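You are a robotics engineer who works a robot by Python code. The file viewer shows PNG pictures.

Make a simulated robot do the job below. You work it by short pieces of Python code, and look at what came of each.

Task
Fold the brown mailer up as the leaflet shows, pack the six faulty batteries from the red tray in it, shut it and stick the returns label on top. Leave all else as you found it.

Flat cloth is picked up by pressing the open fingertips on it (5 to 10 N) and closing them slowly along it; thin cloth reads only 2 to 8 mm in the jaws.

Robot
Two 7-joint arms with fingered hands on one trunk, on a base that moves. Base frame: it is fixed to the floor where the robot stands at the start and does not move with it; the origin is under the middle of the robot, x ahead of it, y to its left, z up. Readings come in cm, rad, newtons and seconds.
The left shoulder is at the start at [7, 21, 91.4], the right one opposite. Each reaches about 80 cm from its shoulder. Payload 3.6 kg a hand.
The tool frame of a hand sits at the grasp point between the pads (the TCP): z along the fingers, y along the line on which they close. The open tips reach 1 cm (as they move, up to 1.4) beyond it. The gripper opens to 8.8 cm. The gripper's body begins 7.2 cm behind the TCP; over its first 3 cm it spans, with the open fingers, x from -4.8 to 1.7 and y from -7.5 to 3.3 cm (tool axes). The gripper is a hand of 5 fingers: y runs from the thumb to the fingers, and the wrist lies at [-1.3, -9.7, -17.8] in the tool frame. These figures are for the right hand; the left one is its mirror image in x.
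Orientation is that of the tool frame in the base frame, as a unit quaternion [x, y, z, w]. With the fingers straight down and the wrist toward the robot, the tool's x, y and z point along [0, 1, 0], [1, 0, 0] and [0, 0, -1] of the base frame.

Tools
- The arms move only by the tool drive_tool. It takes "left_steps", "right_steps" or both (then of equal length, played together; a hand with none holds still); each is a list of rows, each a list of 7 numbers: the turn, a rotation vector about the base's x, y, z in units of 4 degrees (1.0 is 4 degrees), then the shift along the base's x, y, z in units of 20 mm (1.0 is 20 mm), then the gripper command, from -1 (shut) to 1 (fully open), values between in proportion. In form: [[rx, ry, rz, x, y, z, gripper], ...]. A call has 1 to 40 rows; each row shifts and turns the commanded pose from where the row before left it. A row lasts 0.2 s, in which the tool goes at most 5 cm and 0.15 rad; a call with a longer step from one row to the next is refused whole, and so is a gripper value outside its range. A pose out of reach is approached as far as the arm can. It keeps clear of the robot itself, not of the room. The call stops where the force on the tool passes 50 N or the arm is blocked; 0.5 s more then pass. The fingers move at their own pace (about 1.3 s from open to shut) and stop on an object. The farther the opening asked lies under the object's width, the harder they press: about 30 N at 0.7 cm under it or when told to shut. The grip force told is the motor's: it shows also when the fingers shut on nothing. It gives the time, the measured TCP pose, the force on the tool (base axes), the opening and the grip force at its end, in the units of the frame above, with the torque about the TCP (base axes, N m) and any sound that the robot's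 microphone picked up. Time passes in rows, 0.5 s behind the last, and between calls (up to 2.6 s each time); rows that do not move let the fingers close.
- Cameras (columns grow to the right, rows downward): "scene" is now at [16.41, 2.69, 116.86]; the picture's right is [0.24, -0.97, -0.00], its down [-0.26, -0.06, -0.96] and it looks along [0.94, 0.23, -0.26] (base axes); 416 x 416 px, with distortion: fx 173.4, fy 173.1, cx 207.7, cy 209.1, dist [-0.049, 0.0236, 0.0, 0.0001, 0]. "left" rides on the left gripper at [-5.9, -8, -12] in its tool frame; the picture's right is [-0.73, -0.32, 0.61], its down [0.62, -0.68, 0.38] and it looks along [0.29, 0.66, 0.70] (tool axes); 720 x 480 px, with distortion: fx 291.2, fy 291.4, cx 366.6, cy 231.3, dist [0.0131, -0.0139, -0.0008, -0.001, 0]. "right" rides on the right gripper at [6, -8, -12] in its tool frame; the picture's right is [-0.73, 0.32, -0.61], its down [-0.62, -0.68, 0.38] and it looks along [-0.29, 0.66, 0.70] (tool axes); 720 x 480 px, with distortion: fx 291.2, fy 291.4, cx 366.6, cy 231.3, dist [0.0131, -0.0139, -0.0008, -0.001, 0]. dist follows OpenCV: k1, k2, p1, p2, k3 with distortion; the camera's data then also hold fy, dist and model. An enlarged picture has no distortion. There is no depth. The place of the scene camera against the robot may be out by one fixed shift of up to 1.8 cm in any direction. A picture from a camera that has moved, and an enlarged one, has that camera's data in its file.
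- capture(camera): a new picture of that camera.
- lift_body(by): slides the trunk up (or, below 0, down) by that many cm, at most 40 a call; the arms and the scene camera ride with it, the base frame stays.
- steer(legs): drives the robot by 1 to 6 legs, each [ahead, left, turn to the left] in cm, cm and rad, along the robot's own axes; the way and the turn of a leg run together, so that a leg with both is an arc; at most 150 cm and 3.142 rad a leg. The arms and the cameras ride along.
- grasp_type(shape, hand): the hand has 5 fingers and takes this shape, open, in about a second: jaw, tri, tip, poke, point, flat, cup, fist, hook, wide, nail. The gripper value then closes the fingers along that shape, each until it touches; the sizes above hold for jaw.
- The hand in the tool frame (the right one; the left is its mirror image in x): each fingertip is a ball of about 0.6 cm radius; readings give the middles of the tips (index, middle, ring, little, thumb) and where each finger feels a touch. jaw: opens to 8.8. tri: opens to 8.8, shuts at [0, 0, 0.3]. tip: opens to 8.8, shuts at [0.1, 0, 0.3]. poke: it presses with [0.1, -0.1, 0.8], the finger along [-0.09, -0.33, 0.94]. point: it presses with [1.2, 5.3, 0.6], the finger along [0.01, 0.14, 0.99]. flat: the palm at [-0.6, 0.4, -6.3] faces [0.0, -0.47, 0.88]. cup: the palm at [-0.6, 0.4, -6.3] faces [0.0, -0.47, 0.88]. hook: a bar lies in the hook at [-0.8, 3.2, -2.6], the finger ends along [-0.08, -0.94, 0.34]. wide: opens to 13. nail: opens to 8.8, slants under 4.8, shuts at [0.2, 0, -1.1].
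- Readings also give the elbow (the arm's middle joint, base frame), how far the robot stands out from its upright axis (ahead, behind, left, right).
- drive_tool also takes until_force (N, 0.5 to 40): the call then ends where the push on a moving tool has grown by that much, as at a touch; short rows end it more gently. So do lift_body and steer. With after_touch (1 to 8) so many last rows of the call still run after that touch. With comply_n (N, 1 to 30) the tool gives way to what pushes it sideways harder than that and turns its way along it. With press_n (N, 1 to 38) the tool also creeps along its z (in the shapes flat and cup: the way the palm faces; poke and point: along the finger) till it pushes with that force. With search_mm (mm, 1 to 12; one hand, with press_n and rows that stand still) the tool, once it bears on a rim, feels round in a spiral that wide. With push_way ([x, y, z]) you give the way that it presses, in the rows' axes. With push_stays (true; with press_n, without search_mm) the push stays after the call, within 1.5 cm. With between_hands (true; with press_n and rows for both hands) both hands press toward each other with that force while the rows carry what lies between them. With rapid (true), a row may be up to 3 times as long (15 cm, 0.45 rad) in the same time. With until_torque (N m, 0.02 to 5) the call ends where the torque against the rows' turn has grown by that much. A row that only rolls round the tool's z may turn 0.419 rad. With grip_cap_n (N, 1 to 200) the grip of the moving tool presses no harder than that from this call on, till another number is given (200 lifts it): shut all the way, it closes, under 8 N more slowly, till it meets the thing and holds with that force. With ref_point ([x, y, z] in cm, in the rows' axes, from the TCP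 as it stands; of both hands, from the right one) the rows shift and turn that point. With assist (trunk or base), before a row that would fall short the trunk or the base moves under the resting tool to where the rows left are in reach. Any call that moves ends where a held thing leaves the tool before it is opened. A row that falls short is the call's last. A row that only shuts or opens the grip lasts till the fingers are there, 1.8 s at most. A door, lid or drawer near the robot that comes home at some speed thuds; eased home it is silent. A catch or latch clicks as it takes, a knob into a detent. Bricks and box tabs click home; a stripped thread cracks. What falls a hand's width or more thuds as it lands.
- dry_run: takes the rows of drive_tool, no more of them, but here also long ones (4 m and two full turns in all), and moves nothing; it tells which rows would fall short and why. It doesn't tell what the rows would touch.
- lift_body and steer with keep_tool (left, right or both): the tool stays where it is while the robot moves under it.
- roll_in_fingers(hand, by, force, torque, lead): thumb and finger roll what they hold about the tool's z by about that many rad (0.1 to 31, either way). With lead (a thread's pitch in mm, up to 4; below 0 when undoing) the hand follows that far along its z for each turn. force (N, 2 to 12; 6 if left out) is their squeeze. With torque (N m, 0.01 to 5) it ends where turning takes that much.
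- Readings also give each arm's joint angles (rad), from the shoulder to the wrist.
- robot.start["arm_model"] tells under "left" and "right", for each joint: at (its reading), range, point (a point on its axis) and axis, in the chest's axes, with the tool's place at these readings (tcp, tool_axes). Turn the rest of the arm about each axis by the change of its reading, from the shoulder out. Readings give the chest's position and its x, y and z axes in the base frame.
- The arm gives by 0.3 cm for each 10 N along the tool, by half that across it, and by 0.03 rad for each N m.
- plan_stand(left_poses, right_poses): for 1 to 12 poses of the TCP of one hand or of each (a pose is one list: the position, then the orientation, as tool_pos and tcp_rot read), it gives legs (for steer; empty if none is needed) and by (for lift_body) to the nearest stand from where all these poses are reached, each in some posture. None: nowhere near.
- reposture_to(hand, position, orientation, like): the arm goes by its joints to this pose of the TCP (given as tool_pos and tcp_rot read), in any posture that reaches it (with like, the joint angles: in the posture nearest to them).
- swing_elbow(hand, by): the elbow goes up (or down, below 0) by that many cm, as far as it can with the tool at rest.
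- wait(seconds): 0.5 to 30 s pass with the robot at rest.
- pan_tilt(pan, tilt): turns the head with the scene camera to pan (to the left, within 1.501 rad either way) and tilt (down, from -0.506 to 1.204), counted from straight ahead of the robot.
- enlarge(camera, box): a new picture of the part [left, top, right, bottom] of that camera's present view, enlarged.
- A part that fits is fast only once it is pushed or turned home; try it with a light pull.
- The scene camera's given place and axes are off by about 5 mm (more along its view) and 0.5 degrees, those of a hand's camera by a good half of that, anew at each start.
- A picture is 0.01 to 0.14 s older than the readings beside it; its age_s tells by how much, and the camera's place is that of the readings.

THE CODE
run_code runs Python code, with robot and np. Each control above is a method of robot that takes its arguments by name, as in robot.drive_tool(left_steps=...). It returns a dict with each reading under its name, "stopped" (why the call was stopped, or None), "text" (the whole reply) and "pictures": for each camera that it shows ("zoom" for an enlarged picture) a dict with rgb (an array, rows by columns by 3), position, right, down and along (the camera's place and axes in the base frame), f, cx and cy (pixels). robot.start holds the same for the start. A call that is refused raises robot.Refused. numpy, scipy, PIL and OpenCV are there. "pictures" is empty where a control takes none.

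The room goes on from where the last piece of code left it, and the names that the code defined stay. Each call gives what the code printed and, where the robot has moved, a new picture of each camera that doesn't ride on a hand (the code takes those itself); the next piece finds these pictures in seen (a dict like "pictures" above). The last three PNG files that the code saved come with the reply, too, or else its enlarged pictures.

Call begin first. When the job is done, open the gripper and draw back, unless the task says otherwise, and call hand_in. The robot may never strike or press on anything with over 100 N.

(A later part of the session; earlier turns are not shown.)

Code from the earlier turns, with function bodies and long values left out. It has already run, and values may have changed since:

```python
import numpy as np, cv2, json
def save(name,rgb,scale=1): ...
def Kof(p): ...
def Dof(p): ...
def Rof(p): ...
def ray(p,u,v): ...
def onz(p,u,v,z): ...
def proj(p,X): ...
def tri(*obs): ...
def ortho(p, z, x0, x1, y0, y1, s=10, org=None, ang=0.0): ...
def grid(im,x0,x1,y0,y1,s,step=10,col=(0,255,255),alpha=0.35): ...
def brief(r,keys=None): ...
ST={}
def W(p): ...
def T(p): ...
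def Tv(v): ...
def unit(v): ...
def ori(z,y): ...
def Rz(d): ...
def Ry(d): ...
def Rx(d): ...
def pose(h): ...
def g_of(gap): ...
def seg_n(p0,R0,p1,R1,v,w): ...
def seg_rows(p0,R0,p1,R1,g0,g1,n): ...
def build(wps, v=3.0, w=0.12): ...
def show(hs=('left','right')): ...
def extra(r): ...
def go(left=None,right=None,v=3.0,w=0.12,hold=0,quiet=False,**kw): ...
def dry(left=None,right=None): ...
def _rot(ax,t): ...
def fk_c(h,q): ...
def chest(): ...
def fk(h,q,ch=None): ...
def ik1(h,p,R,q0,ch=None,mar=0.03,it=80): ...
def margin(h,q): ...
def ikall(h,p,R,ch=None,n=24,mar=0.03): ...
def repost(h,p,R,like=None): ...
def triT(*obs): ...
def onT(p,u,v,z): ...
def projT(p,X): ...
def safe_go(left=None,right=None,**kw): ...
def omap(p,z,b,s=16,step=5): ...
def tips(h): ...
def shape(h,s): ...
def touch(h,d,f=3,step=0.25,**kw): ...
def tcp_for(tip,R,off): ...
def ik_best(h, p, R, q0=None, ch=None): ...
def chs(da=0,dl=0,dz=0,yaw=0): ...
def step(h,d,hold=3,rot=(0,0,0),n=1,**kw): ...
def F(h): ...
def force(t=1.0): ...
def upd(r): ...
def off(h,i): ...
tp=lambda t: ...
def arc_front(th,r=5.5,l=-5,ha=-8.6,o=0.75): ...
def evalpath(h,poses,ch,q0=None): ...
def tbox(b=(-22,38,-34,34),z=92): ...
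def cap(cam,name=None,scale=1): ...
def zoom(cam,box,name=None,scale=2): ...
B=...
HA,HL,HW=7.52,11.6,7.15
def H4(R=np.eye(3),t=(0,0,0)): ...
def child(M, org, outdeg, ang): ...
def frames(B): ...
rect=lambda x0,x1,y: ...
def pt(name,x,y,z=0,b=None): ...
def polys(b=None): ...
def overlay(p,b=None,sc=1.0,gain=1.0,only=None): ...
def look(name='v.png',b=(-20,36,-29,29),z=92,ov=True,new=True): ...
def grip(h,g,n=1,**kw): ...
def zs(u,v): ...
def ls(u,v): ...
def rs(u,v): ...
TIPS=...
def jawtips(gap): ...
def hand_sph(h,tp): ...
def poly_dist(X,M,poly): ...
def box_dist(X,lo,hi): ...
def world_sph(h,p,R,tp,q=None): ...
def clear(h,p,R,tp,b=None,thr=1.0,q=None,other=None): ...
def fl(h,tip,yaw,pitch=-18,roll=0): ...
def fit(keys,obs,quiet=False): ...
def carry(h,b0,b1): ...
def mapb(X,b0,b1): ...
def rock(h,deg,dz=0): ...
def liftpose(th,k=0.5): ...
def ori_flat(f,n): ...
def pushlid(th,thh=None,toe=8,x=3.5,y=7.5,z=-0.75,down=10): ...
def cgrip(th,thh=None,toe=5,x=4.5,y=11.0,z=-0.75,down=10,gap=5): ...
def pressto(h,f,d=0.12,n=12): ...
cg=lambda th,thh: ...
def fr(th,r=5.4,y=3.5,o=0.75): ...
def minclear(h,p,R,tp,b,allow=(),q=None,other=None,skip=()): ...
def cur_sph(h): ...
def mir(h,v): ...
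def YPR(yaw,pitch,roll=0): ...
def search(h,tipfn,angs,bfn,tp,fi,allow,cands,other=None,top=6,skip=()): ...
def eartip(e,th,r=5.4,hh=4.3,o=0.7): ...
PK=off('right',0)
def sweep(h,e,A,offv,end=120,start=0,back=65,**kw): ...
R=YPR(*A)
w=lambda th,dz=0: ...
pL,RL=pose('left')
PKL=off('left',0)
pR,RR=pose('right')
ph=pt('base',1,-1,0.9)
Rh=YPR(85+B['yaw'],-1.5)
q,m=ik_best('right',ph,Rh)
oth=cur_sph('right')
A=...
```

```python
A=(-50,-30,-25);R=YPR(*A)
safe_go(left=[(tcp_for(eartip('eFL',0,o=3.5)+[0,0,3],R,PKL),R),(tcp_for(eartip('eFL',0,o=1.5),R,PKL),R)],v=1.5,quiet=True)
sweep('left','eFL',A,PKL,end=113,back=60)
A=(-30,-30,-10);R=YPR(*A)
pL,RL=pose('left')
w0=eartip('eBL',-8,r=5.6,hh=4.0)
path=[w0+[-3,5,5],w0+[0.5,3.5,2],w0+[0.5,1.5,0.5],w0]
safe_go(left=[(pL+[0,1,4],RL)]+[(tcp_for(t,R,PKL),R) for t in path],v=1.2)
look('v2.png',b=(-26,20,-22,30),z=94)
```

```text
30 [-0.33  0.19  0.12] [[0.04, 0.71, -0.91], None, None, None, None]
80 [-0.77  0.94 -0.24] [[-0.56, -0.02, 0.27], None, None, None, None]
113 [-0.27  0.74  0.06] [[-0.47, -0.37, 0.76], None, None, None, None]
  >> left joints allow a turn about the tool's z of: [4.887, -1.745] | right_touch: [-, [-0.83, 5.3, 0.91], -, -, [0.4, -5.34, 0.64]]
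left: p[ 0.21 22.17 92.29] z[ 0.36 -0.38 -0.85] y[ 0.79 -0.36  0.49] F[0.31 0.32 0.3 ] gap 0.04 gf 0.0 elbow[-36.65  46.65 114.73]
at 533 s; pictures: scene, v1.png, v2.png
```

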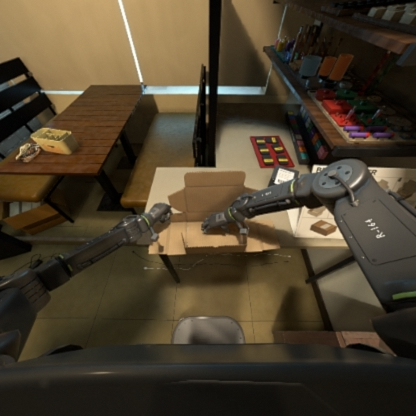

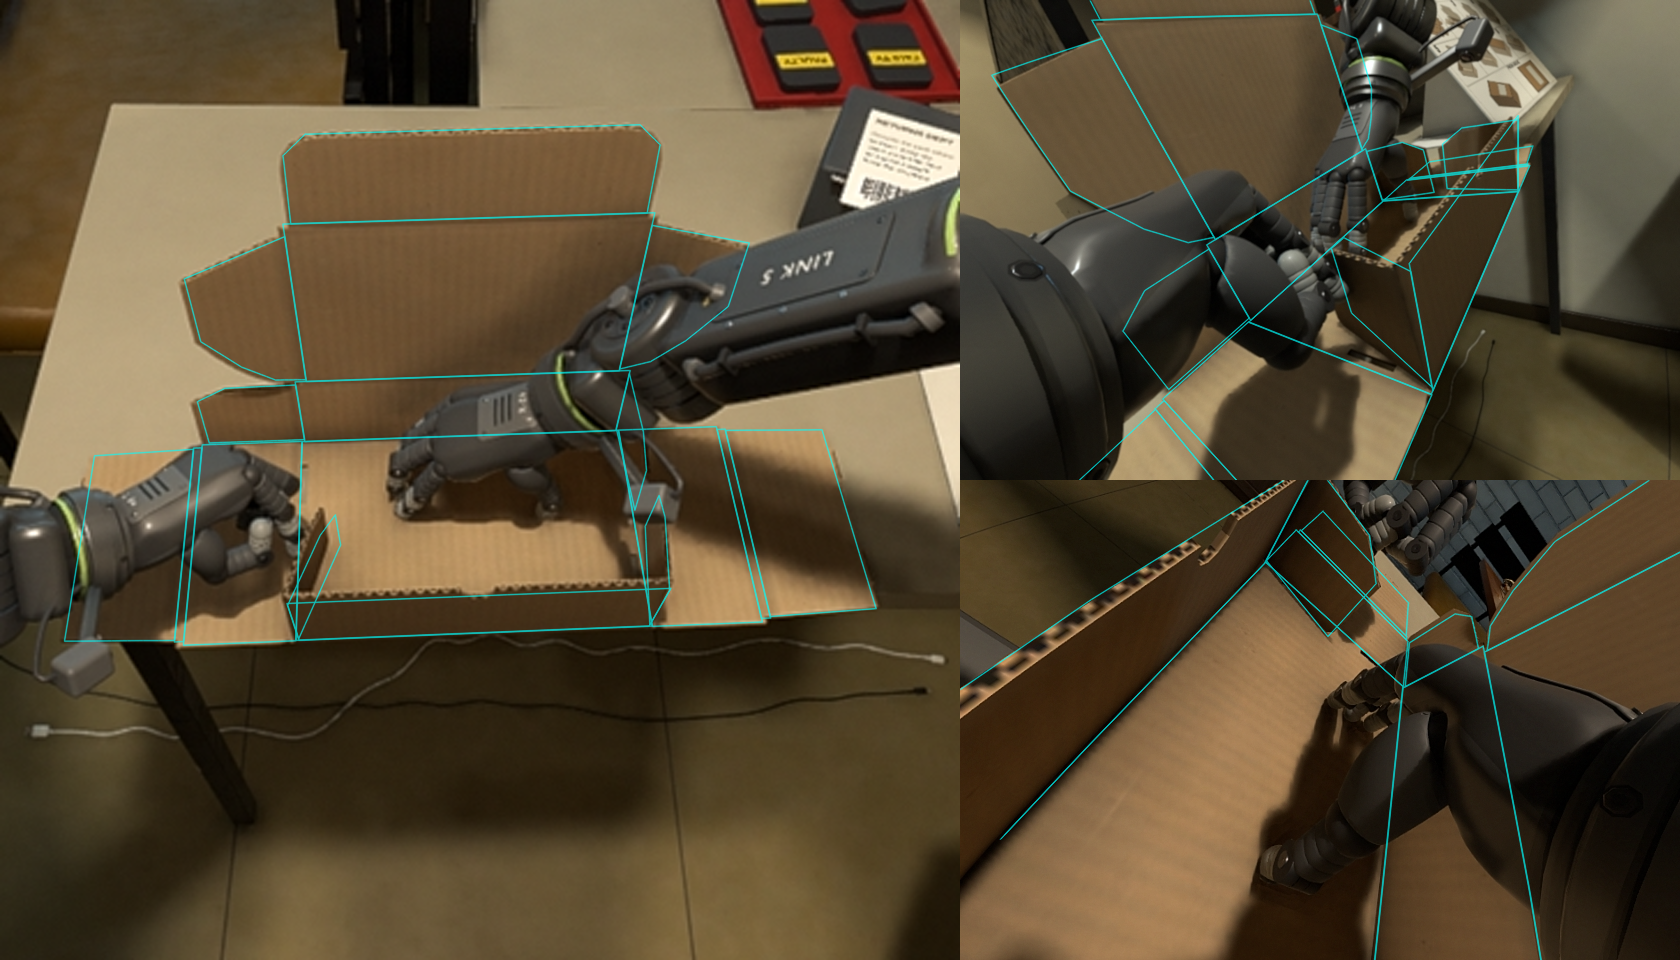

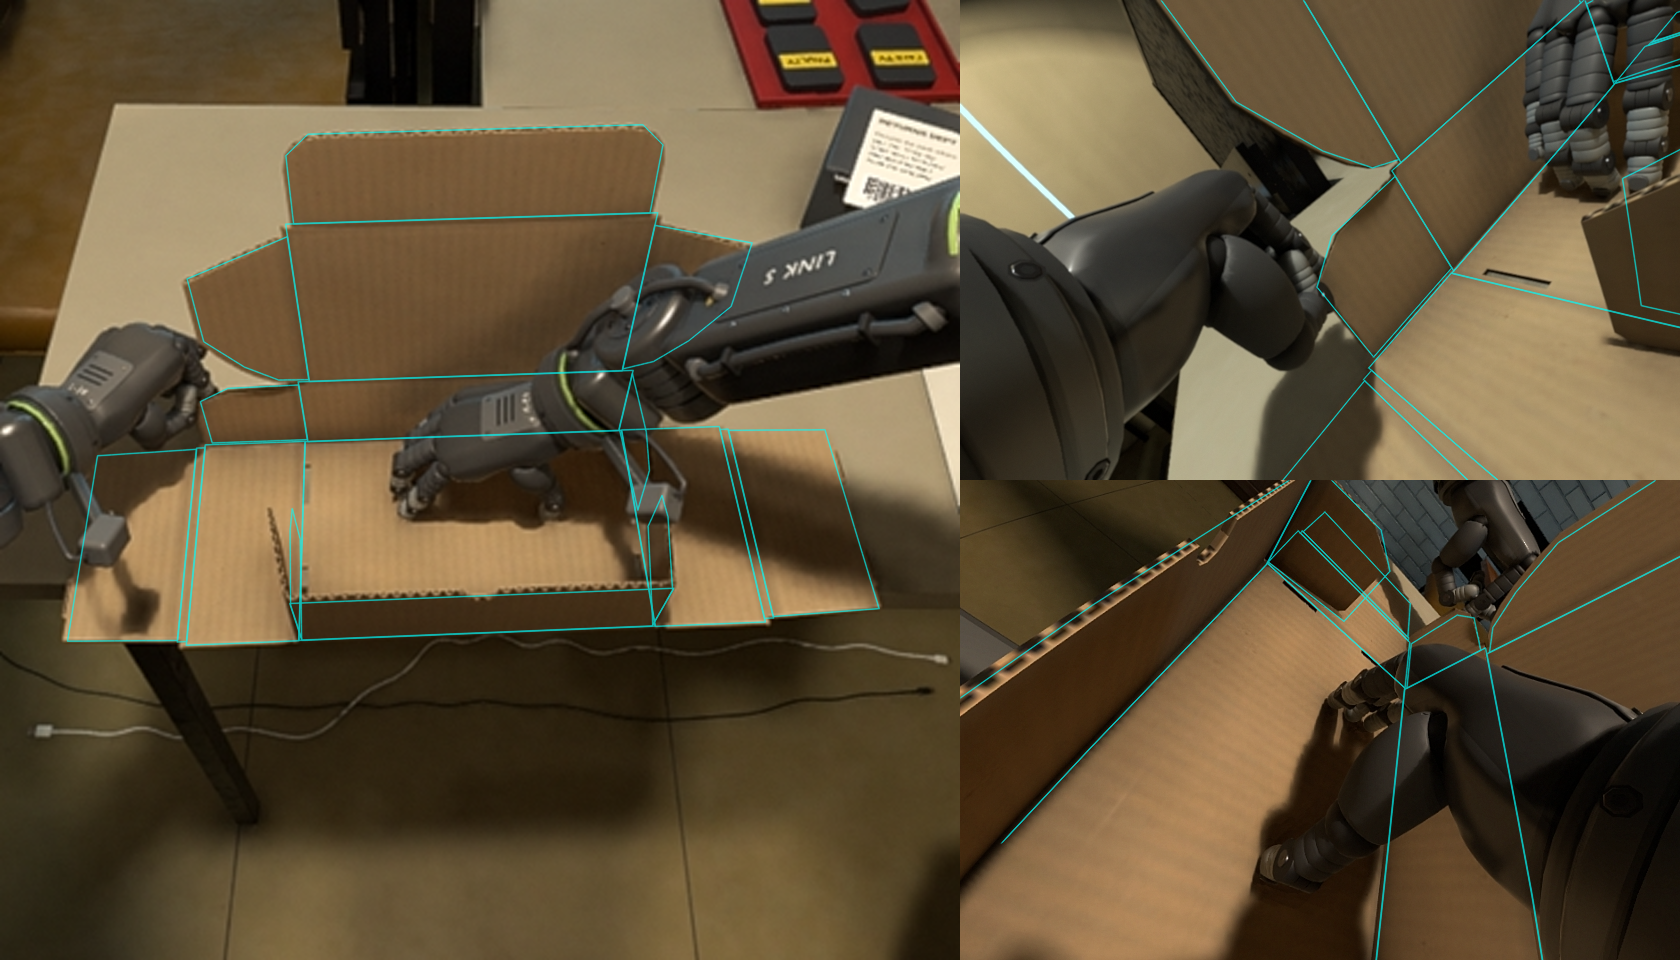

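```python
B.update(front=90,eFL=77)
sweep('left','eBL',(-30,-30,-10),PKL,end=116,r=5.5,hh=4.0,back=65)
A=(-50,-30,-25);R=YPR(*A)
w=lambda th,dz=0:(tcp_for(eartip('eFL',th)+[0,0,dz],R,PKL),R)
pL,RL=pose('left')
safe_go(left=[(pL+[0,2,1],RL),w(55,1),w(60)],v=1.0,quiet=True)
safe_go(left=[w(t) for t in(70,80,90,100,110,119)],v=0.5,hold=4,quiet=True);print(F('left'),ST.get('left_touch'))
safe_go(left=[w(t) for t in(110,100,90,80,70,60)],v=0.6,hold=1,quiet=True)
pL,RL=pose('left');safe_go(left=(pL+[-2,5,6],RL),v=1.5,quiet=True)
B.update(eFL=86,eBL=86);look('v2.png',b=(-26,20,-22,30),z=94)
```

```text
30 [ 0.84  0.6  -0.28] [[-0.76, 0.41, -1.34], None, None, None, None]
80 [ 0.77  0.73 -0.33] [[-0.66, 0.0, 0.44], None, None, None, None]
116 [-0.08  0.94  0.55] [[-0.42, 0.46, 0.89], None, None, None, [-0.81, -1.79, -2.04]]
[-0.07  0.63 -0.11] [[-0.41, 0.57, 1.06], None, None, None, None]
at 566 s; pictures: scene, v1.png, v2.png
```

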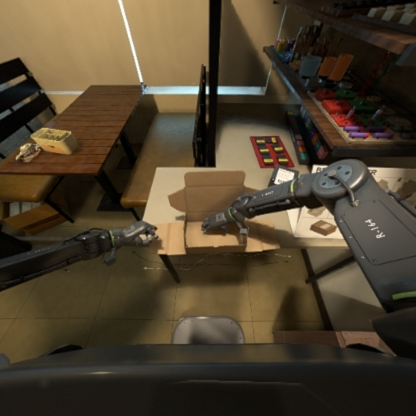

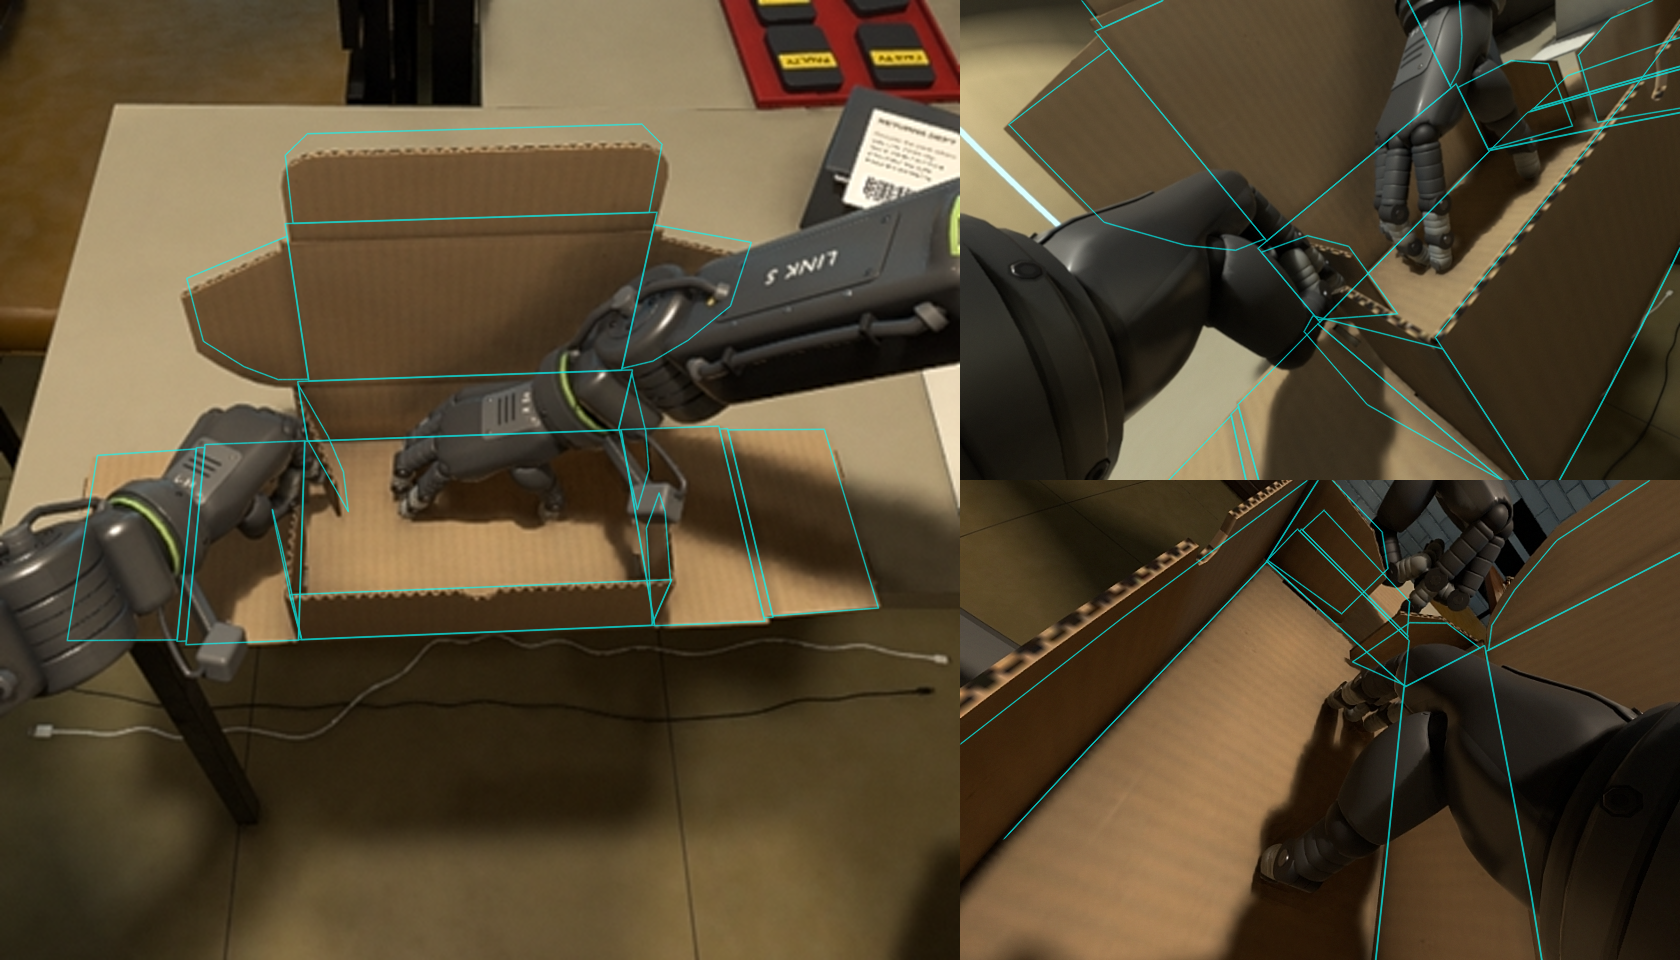

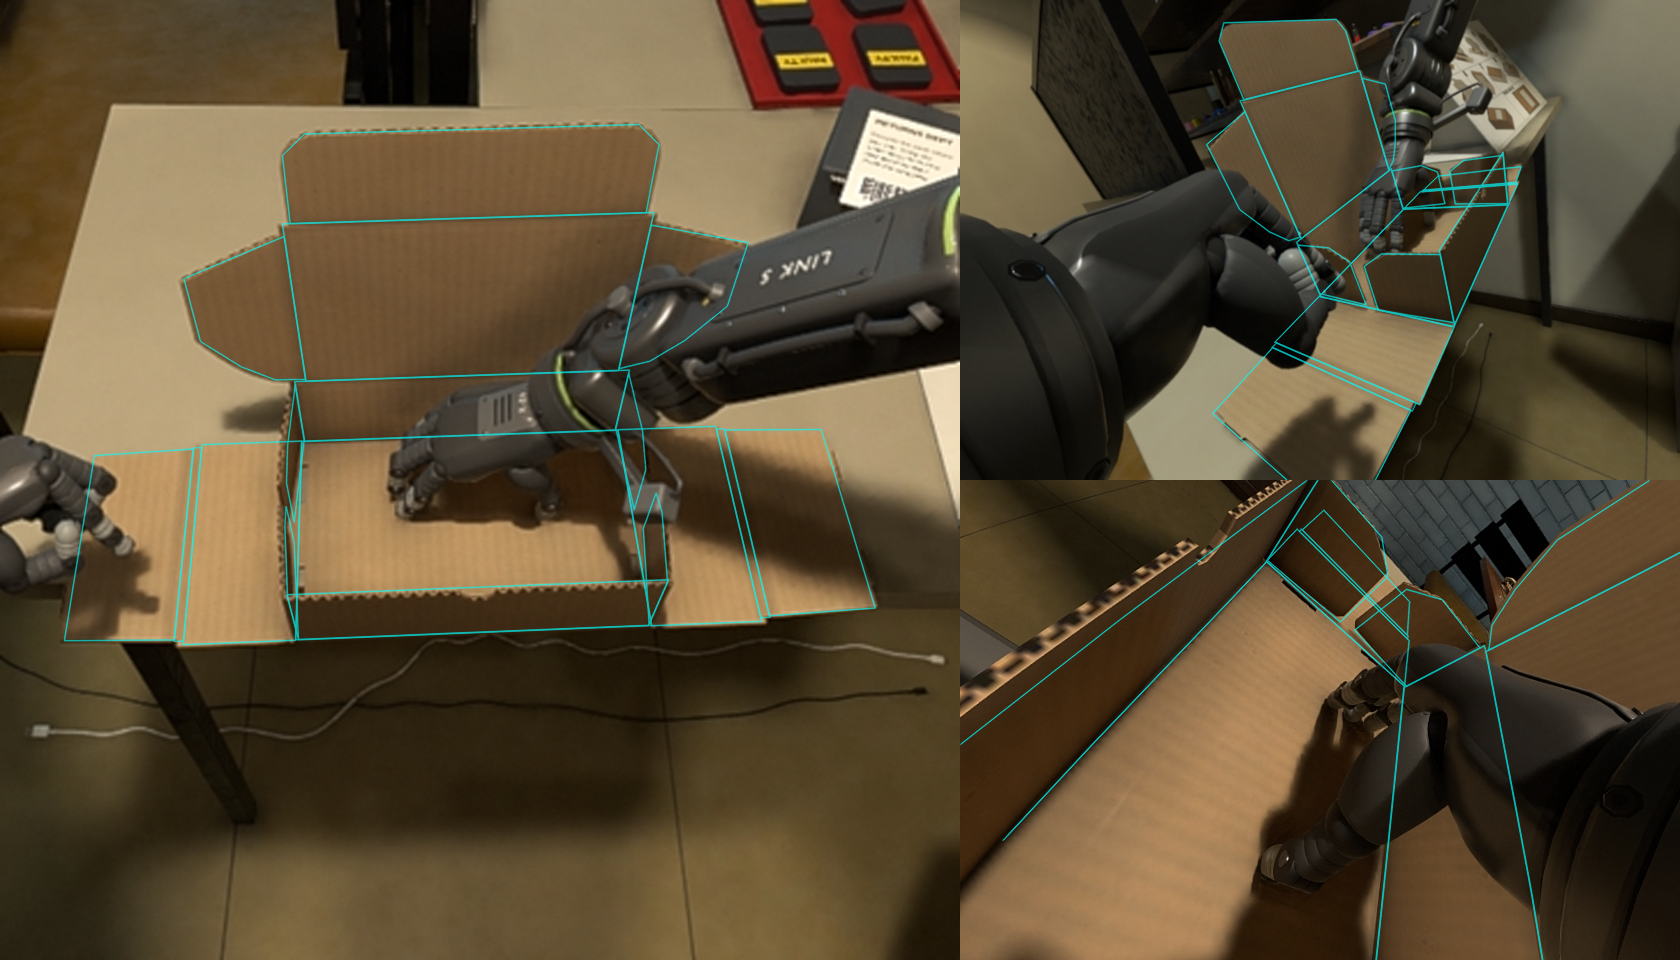

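```python
B.update(eFL=84,eBL=83)
pL,RL=pose('left');safe_go(left=(pL+[-8,0,3],RL),v=2,quiet=True)
shape('left','flat');IDXL=off('left',0);FLATL=off('left',1)
def sidept(k,al,r=12.2,x=-5.6,o=0.8):
    sg=1 if k=='L' else -1;t=np.radians(al)
    return pt('base',x,sg*(HL+r*np.cos(t)+o*np.sin(t)),r*np.sin(t)-o*np.cos(t))
Rs=YPR(-8,-20,0)
ws=lambda tip:(tcp_for(tip,Rs,IDXL),Rs)
t0=sidept('L',0,x=-5.7,o=1.5);print(t0,tcp_for(t0,Rs,IDXL)+Rs.apply(FLATL))
safe_go(left=[ws(t0+[-6,0,9]),ws(t0+[-5,0,0]),ws(t0)],v=1.2);print(tips('left'))
for al,x in((5,-5.7),(12,-4.8),(25,-4.2),(38,-4.0),(50,-4.0)):
    safe_go(left=ws(sidept('L',al,x=x,o=1.3)),v=0.6,hold=3,quiet=True);print(al,F('left'),ST.get('left_touch'),F('right'))
    if np.linalg.norm(F('left'))>6: break
B.update(sL=al-9,r1L=12,r2L=12);look('v2.png',b=(-26,20,-18,34),z=94)
```

```text
[-14.57  27.83  86.73] [-13.56  29.34  87.09]
  >> left joints allow a turn about the tool's z of: [0.873, -0.349] | right_touch: [-, [-0.78, 5.25, 0.98], -, -, [0.39, -5.31, 0.77]]
left: p[-21.3   29.43  83.01] z[ 0.33 -0.05 -0.94] y[ 0.93 -0.13  0.33] F[-0.8   0.46  0.4 ] gap 0.04 gf 0.0 elbow[-62.88  33.6  108.3 ]
   left off by [-0.13 -0.15  0.25] 0.6 deg
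[[-14.63  27.42  87.42]
 [-13.47  29.19  87.21]
 [-13.98  31.18  87.26]
 [-15.79  33.35  87.95]
 [-18.7   25.59  88.22]]
5 [-0.24 -0.3  -0.28] [None, [0.77, 6.93, -4.06], None, None, None] [ 0.34 -0.08 13.93]
12 [-0.36  0.01 -0.51] [None, [0.5, 6.07, -4.86], None, None, None] [ 0.39 -0.76 14.4 ]
25 [-0.37 -0.03 -1.06] [[-1.31, 6.13, -4.88], None, None, None, None] [ 0.08 -0.38 13.45]
38 [-0.46  0.74 -0.99] [[-1.39, 5.66, -4.8], None, None, None, None] [ 0.27 -0.97 14.38]
50 [-0.25  0.5  -0.97] [[-1.6, 5.98, -4.96], None, None, None, None] [ 0.48 -1.   14.97]
at 593 s; pictures: scene, v2.png
```

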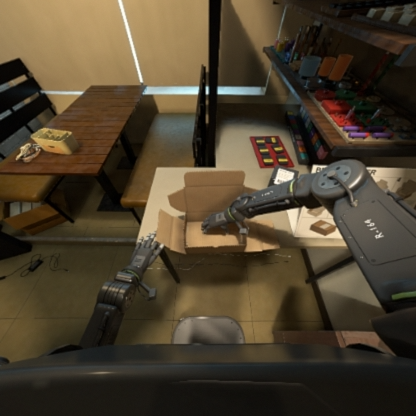

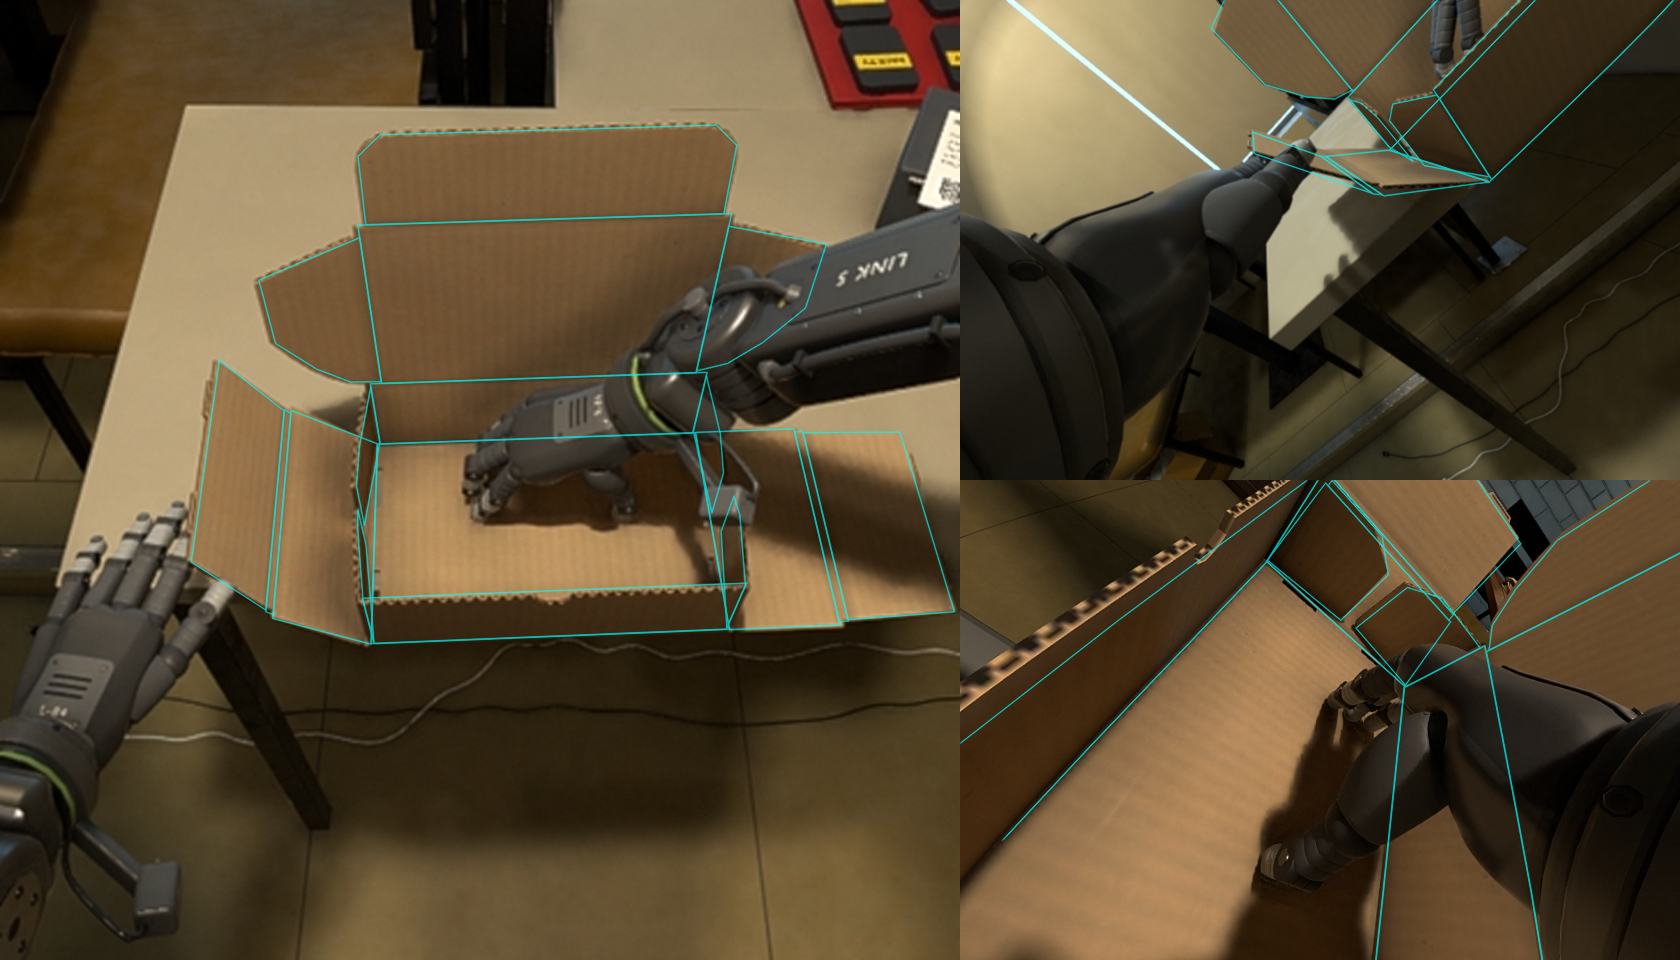

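```python
for al in(58,66,74):
    safe_go(left=ws(sidept('L',al,x=-4.7,o=1.1)),v=0.5,hold=3,quiet=True);print(al,F('left'),ST.get('left_touch'),F('right'))
    if np.linalg.norm(F('left'))>4: break
B.update(sL=al-10,r1L=12,r2L=12);look('v1.png',b=(-20,10,0,30),z=98)
```

```text
58 [-0.09  0.66 -0.35] [[-1.57, 7.22, -3.3], None, None, None, None] [ 0.06 -0.26 14.09]
66 [-0.25  0.31 -0.13] [[-1.61, 7.34, -3.2], None, None, None, None] [ 0.65 -0.64 14.73]
74 [-0.59  1.03 -0.01] [[-1.5, 8.22, -2.03], None, None, None, None] [ 0.45 -0.56 13.93]
at 604 s; pictures: scene, v1.png
```

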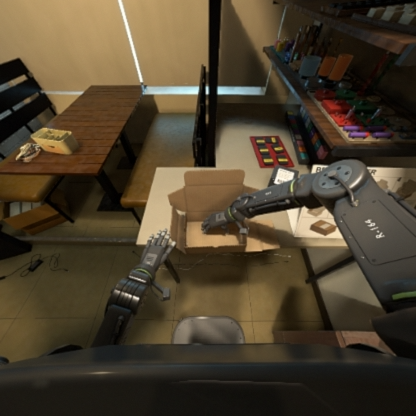

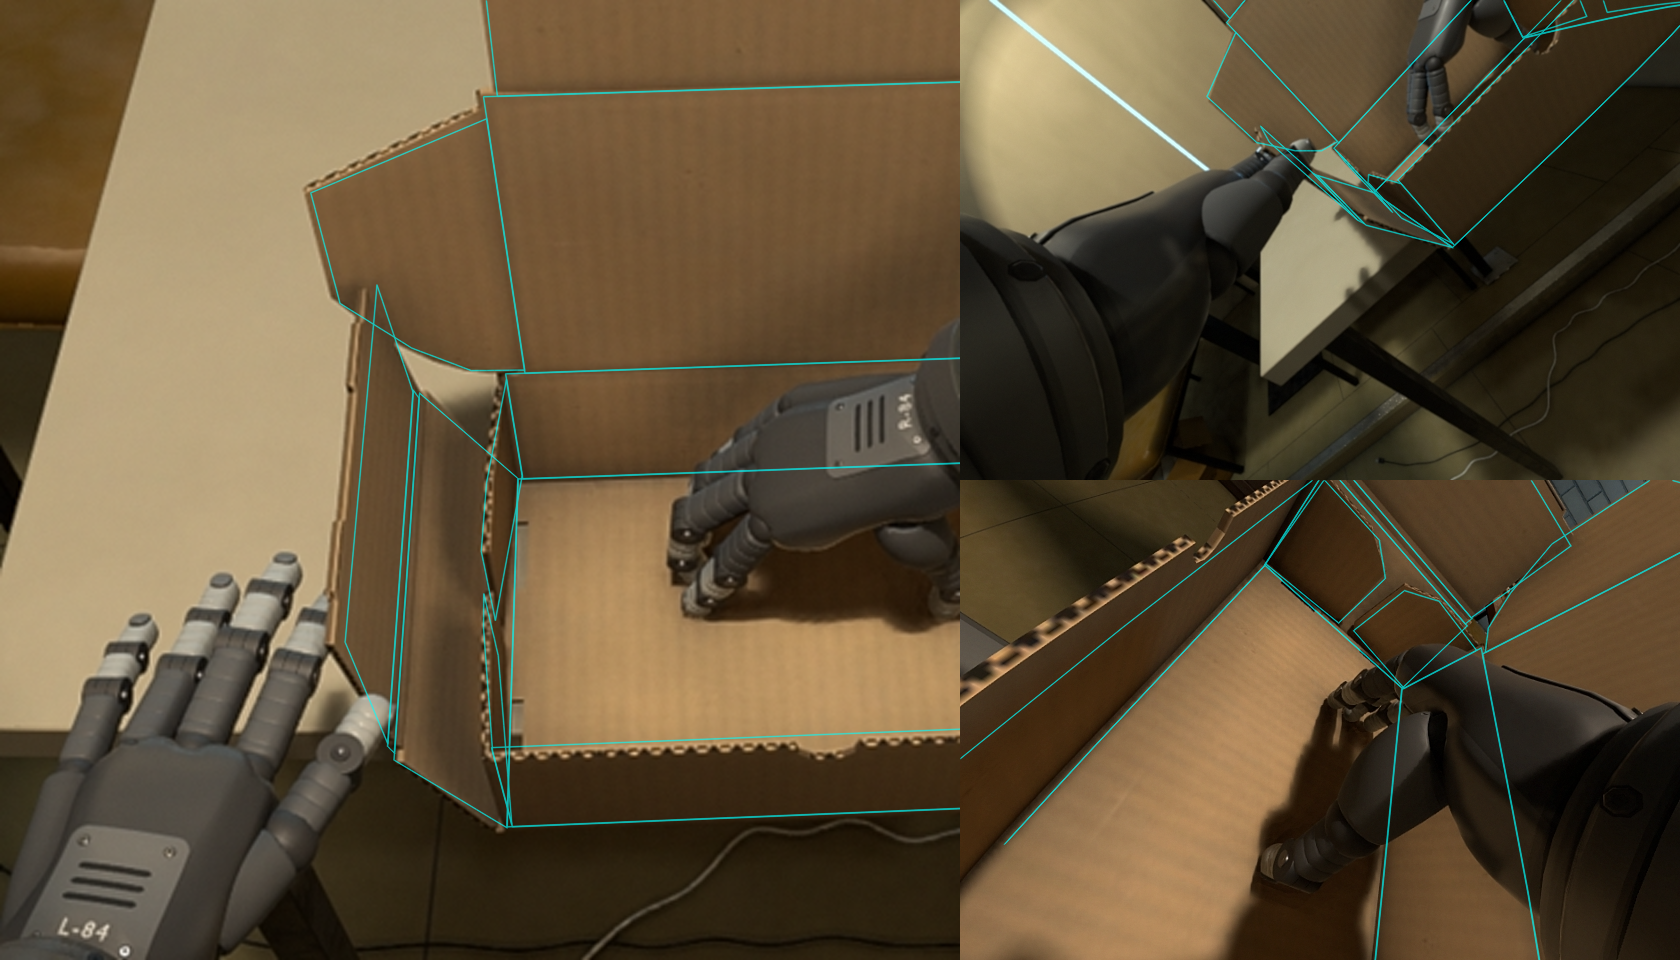

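```python
B['front']=87.5
def inpt(k,psi,s=4.8,x=-4.7,o=0.8,out=90):
    b=dict(B,**{'s'+k:out,'r1'+k:psi/2,'r2'+k:psi/2});return pt('r2'+k,s,-x if k=='L' else x,-o,b)
for al in(82,90,97):
    safe_go(left=ws(sidept('L',al,x=-4.7,o=1.0)),v=0.5,hold=3,quiet=True);print(al,F('left'),ST.get('left_touch'),F('right'))
    if np.linalg.norm(F('left'))>4: break
for psi in(35,50):
    safe_go(left=ws(inpt('L',psi,s=4.6,o=0.9)),v=0.5,hold=3,quiet=True);print('psi',psi,F('left'),ST.get('left_touch'),F('right'))
    if np.linalg.norm(F('left'))>6: break
B.update(sL=90,r1L=25,r2L=25,eFL=90,eBL=90);look('v1.png',b=(-20,10,0,30),z=98)
```

```text
82 [-0.07  0.6   0.26] [[-1.5, 8.12, -1.94], None, None, None, None] [ 0.11  0.1  14.42]
90 [-0.06  0.91 -0.01] [[-1.45, 8.21, -2.15], None, None, None, None] [ 0.11 -0.5  14.08]
97 [-0.17  1.04  0.21] [[-1.4, 7.94, -1.7], None, None, None, None] [ 0.16 -0.34 14.74]
psi 35 [-0.02  1.69  0.53] [[-1.43, 8.1, -1.8], None, None, None, None] [ 0.11 -0.43 14.35]
psi 50 [-0.16  1.54  0.32] [[-1.43, 8.44, -2.74], None, None, None, None] [ 0.02 -0.21 13.95]
at 621 s; pictures: scene, v1.png
```

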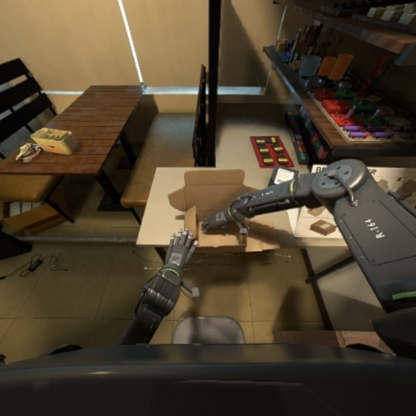

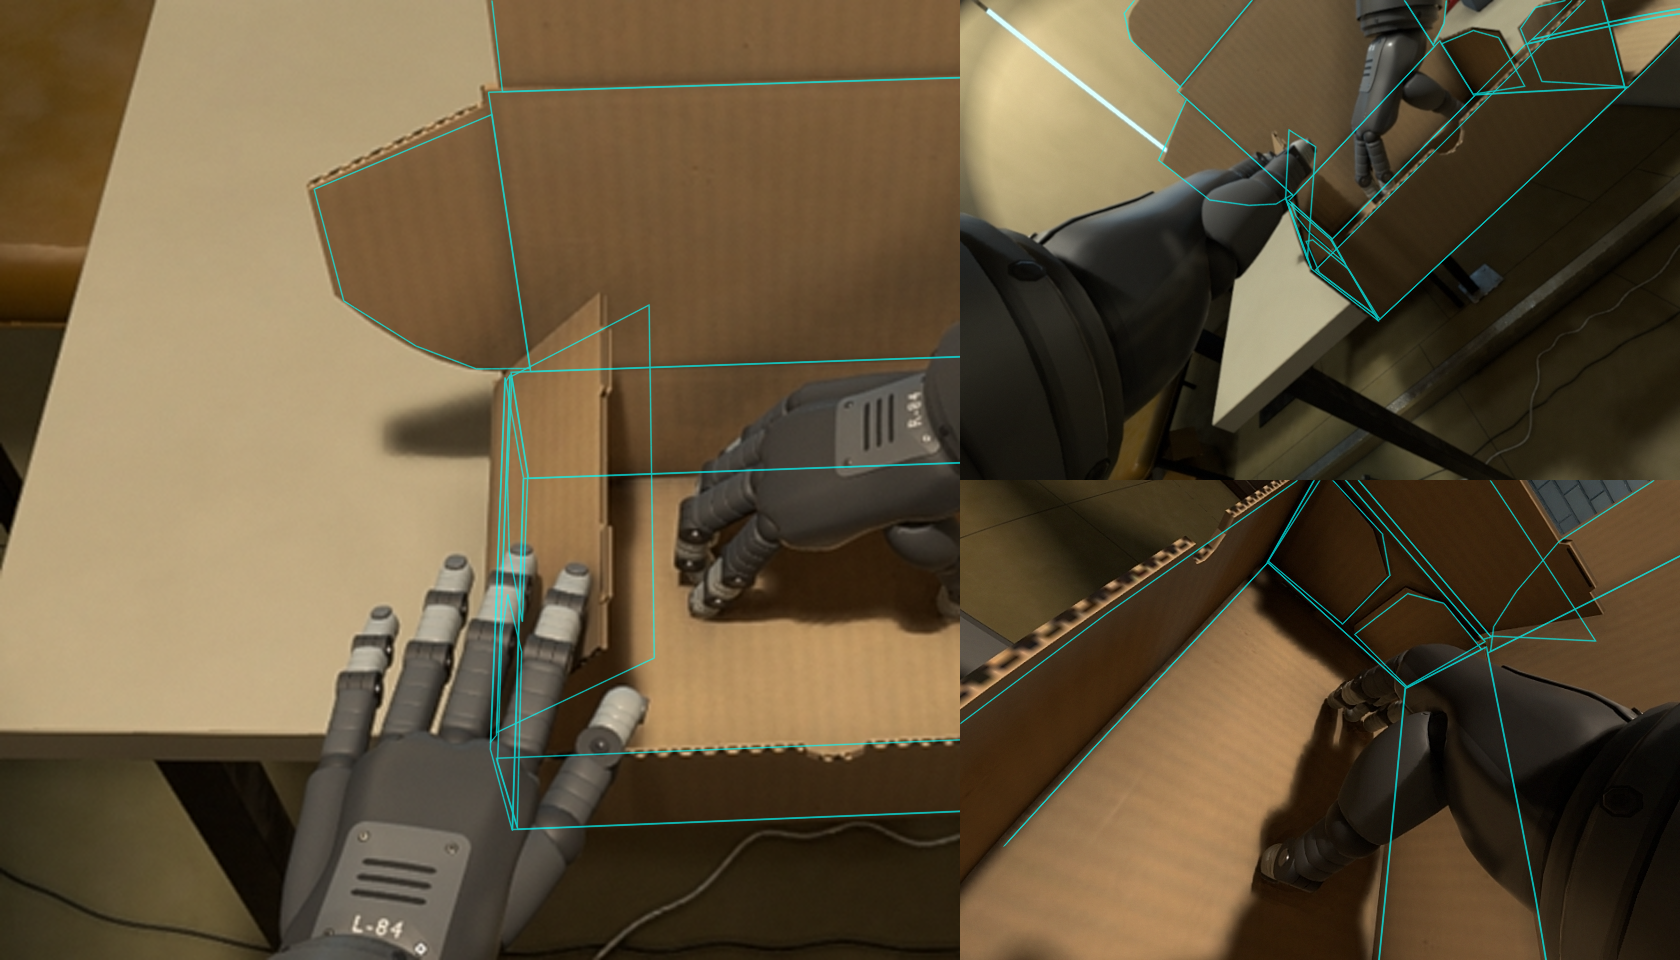

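```python
safe_go(left=[ws(inpt('L',25,s=4.6,o=0.9))]+[ws(sidept('L',al,x=-4.7,o=1.0)) for al in(90,78,66,54,46)],v=0.7,hold=1,quiet=True);print(ST.get('left_touch'))
pL,RL=pose('left');safe_go(left=(pL+[-4,4,3],RL),v=2,quiet=True)
shape('left','jaw')
pR,RR=pose('right')
ph=pt('base',1,-5.0,0.9)
safe_go(right=[(pR+[0,0,1.5],RR),(pR+[0,0,1.5],RR,g_of(6)),(ph+[0,0,1.2],RR)],v=0.8,hold=2,quiet=True)
touch('right',[0,0,-2],f=3,step=0.1);pressto('right',12);print(ST.get('right_touch'),tips('right'))
B.update(sL=60,r1L=3,r2L=3,eFL=85,eBL=85);look('v1.png',b=(-22,14,-12,30),z=96)
```

```text
None
  >> right joints allow a turn about the tool's z of: [3.491, -1.222] | stopped in row 7 (right hand): the force on the tool changed by as much as was asked; the commanded pose now lies on the row's line, as far along as the tool got
right: p[-6.51 -0.77 89.4 ] z[-0.    0.03 -1.  ] y[0.04 1.   0.03] F[-0.34 -0.23  0.3 ] gap 5.93 gf 0.2 elbow[-19.24 -23.89 129.09]
press right [-1.06  0.74 14.62] [-6.44 -0.65 89.24]
[None, [-0.55, 3.72, 1.01], None, None, [0.29, -4.07, 0.84]] [[-6.82  2.98 88.88]
 [-5.44  2.94 89.  ]
 [-3.97  2.93 89.34]
 [-2.63  2.98 90.4 ]
 [-6.54 -4.31 89.01]]
at 649 s; pictures: scene, v1.png
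```

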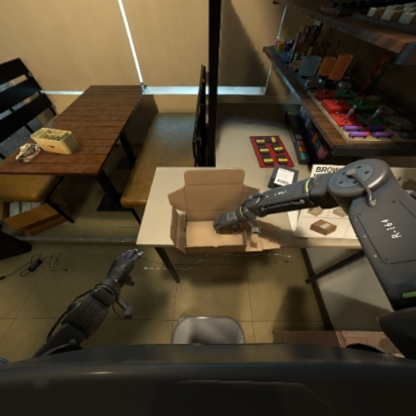

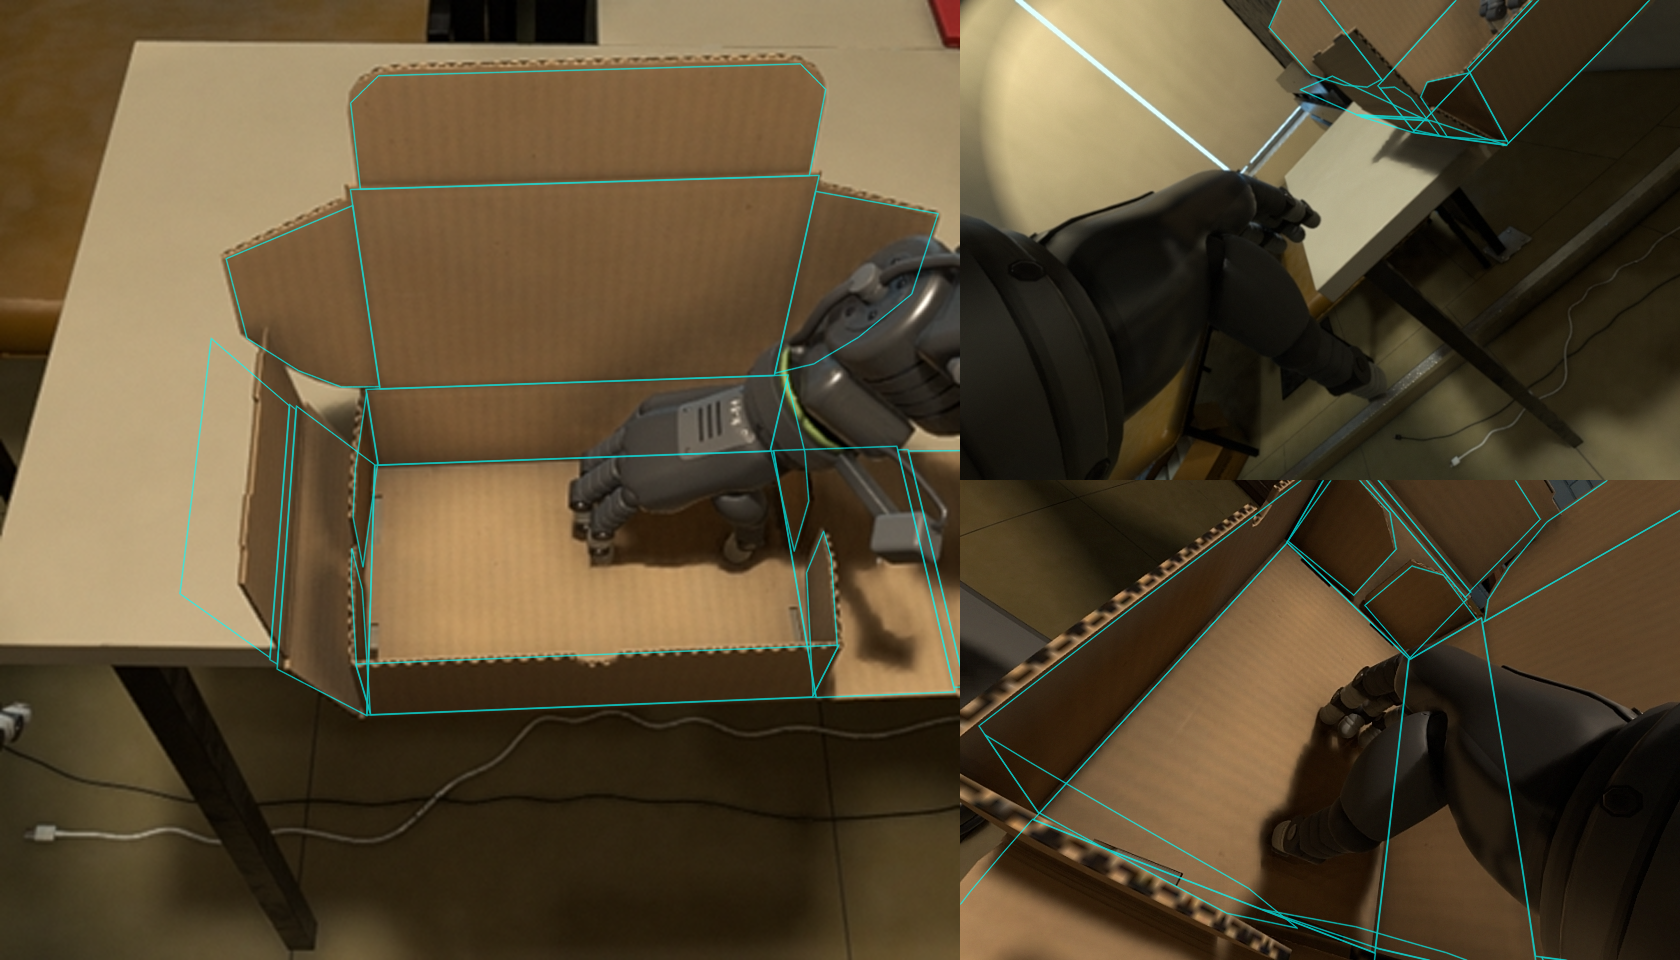

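```python
B.update(sL=61,r1L=12.5,r2L=12.5)
def roll_pose(h,k,psi,s=4.5,xc=-1.2,hth=None,out=89,pitch=None,gap=None,dyaw=0,othumb=0.85):
    sg=1 if k=='L' else -1
    b=dict(B,**{'s'+k:out,'r1'+k:psi/2,'r2'+k:psi/2});Mb=frames(b)['base'];Mi=np.linalg.inv(Mb)
    pf=(Mi@np.r_[pt('r2'+k,s,0,-0.7,b),1])[:3]
    if hth is None: hth=float(np.interp(psi,[60,90,120,150,180],[5,5,4.3,3.4,2.8]))
    ptb=(Mi@np.r_[pt('s'+k,hth,0,-othumb,b),1])[:3]
    d=pf-ptb
    if pitch is None: pitch=-np.degrees(np.arctan2(d[2],-sg*d[1]))
    if gap is None: gap=float(np.clip(np.hypot(d[1],d[2])-1.2,0,8.8))
    R=YPR(-90*sg+B['yaw']+dyaw,pitch);tp=jawtips(gap)
    tip=(Mb@np.array([xc+0.9,pf[1],pf[2],1]))[:3]
    return (tcp_for(tip,R,mir(h,tp[1])),R,g_of(gap)),b,gap,pitch
oth=cur_sph('right')
seq=[dict(psi=25,out=58,pitch=-40,gap=8.8),dict(psi=25,out=75,pitch=-40,gap=8.8),dict(psi=35,pitch=-40,gap=8.8),dict(psi=60,pitch=-40,gap=7.5),dict(psi=90),dict(psi=120),dict(psi=150),dict(psi=180)]
for kw in seq:
    (p,R,g),b,gap,pitch=roll_pose('left','L',**kw);q,m=ik_best('left',p,R)
    print(kw['psi'],p,round(gap,1),round(pitch),round(m,2),clear('left',p,R,jawtips(gap),b,thr=0.6,q=q,other=('right',*pose('right'),jawtips(6))))
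```

```text
25 [-9.93 25.17 96.34] 8.8 -40 0.3 r2L/f0:0.2 r2L/f1:0.0 r2L/f2:0.2
25 [-9.76 21.7  97.4 ] 8.8 -40 0.41 r2L/f0:0.2 r2L/f1:0.0 r2L/f2:0.2
35 [-9.56 17.91 97.19] 8.8 -40 0.51 r2L/f0:0.1 r2L/f1:0.0 r2L/f2:0.3
60 [-9.45 15.73 96.36] 7.5 -40 0.54 r2L/f0:0.1 r2L/f1:0.0 r2L/f2:0.3
90 [-9.37 14.11 95.21] 5.5 -31 0.72 eFL/thumb:-0.0 sL/thumb:0.3 r2L/f0:0.0 r2L/f1:0.0 r2L/f2:0.3
120 [-9.37 14.09 93.65] 4.6 -17 0.72 eFL/thumb:-0.1 sL/thumb:0.2 r2L/f0:0.0 r2L/f1:0.0 r2L/f2:0.2
150 [-9.4  14.68 92.18] 3.1 -7 0.82 eFL/thumb:-0.1 sL/thumb:0.2 r2L/f0:0.0 r2L/f1:0.0 r2L/f2:0.1
180 [-9.45 15.69 91.31] 1.0 0 0.78 eFL/thumb:-0.1 sL/thumb:0.3 r2L/f0:0.0 r2L/f1:0.0 r2L/f2:0.0 r2L/f3:0.2
at 649 s; pictures: none, as the robot has not moved
```

```python
rp=lambda **kw:roll_pose('left','L',**kw)[0]
p0,R0,g0=rp(psi=25,out=58,pitch=-40,gap=8.8)
safe_go(left=[(p0+[-6,8,4],YPR(-60,-35)),(p0+[0,3,0.5],R0,1.0),(p0,R0,1.0)],v=2,grip_cap_n=15)
for kws in([dict(psi=25,out=68,pitch=-40,gap=8.8),dict(psi=27,out=80,pitch=-40,gap=8.8),dict(psi=35,pitch=-40,gap=8.8)],[dict(psi=48,pitch=-40,gap=8.8),dict(psi=60,pitch=-40,gap=7.5)],[dict(psi=75,pitch=-36,gap=6.5),dict(psi=92)]):
    safe_go(left=[rp(**k) for k in kws],v=0.5,w=0.05,hold=3,quiet=True);print(kws[-1],F('left'),ST['left_finger_gap'],ST['left_grip_force'],ST.get('left_touch'),F('right'))
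    if np.linalg.norm(F('left'))>7: break
B.update(sL=89,r1L=46,r2L=46,eFL=90,eBL=90);look('v1.png',b=(-20,10,-5,25),z=95)
```

```text
>> left joints allow a turn about the tool's z of: [0.349, -4.712] | right_touch: [[0.79, 3.91, 1.01], [-0.76, 3.53, 1.03], -, -, [0.43, -4.15, 0.83]]
left: p[-9.88 25.14 96.34] z[ 0.03 -0.64 -0.77] y[ 0.04 -0.77  0.64] F[-0.55 -0.83 -0.1 ] gap 7.96 gf 0.1 elbow[-36.02  47.71 116.44]
{'psi': 35, 'pitch': -40, 'gap': 8.8} [-0.08  1.32  0.35] 7.92 0.0 [None, [0.61, 5.28, 0.96], None, None, None] [-0.26  0.53 15.77]
{'psi': 60, 'pitch': -40, 'gap': 7.5} [0.19 1.24 1.63] 7.25 0.0 [None, [0.67, 4.41, 1.06], None, None, None] [-0.5   0.76 15.13]
{'psi': 92} [0.03 1.15 1.96] 5.3 0.0 [None, [0.89, 3.44, 1.04], None, None, None] [-0.83  0.72 14.71]
at 665 s; pictures: scene, v1.png
```

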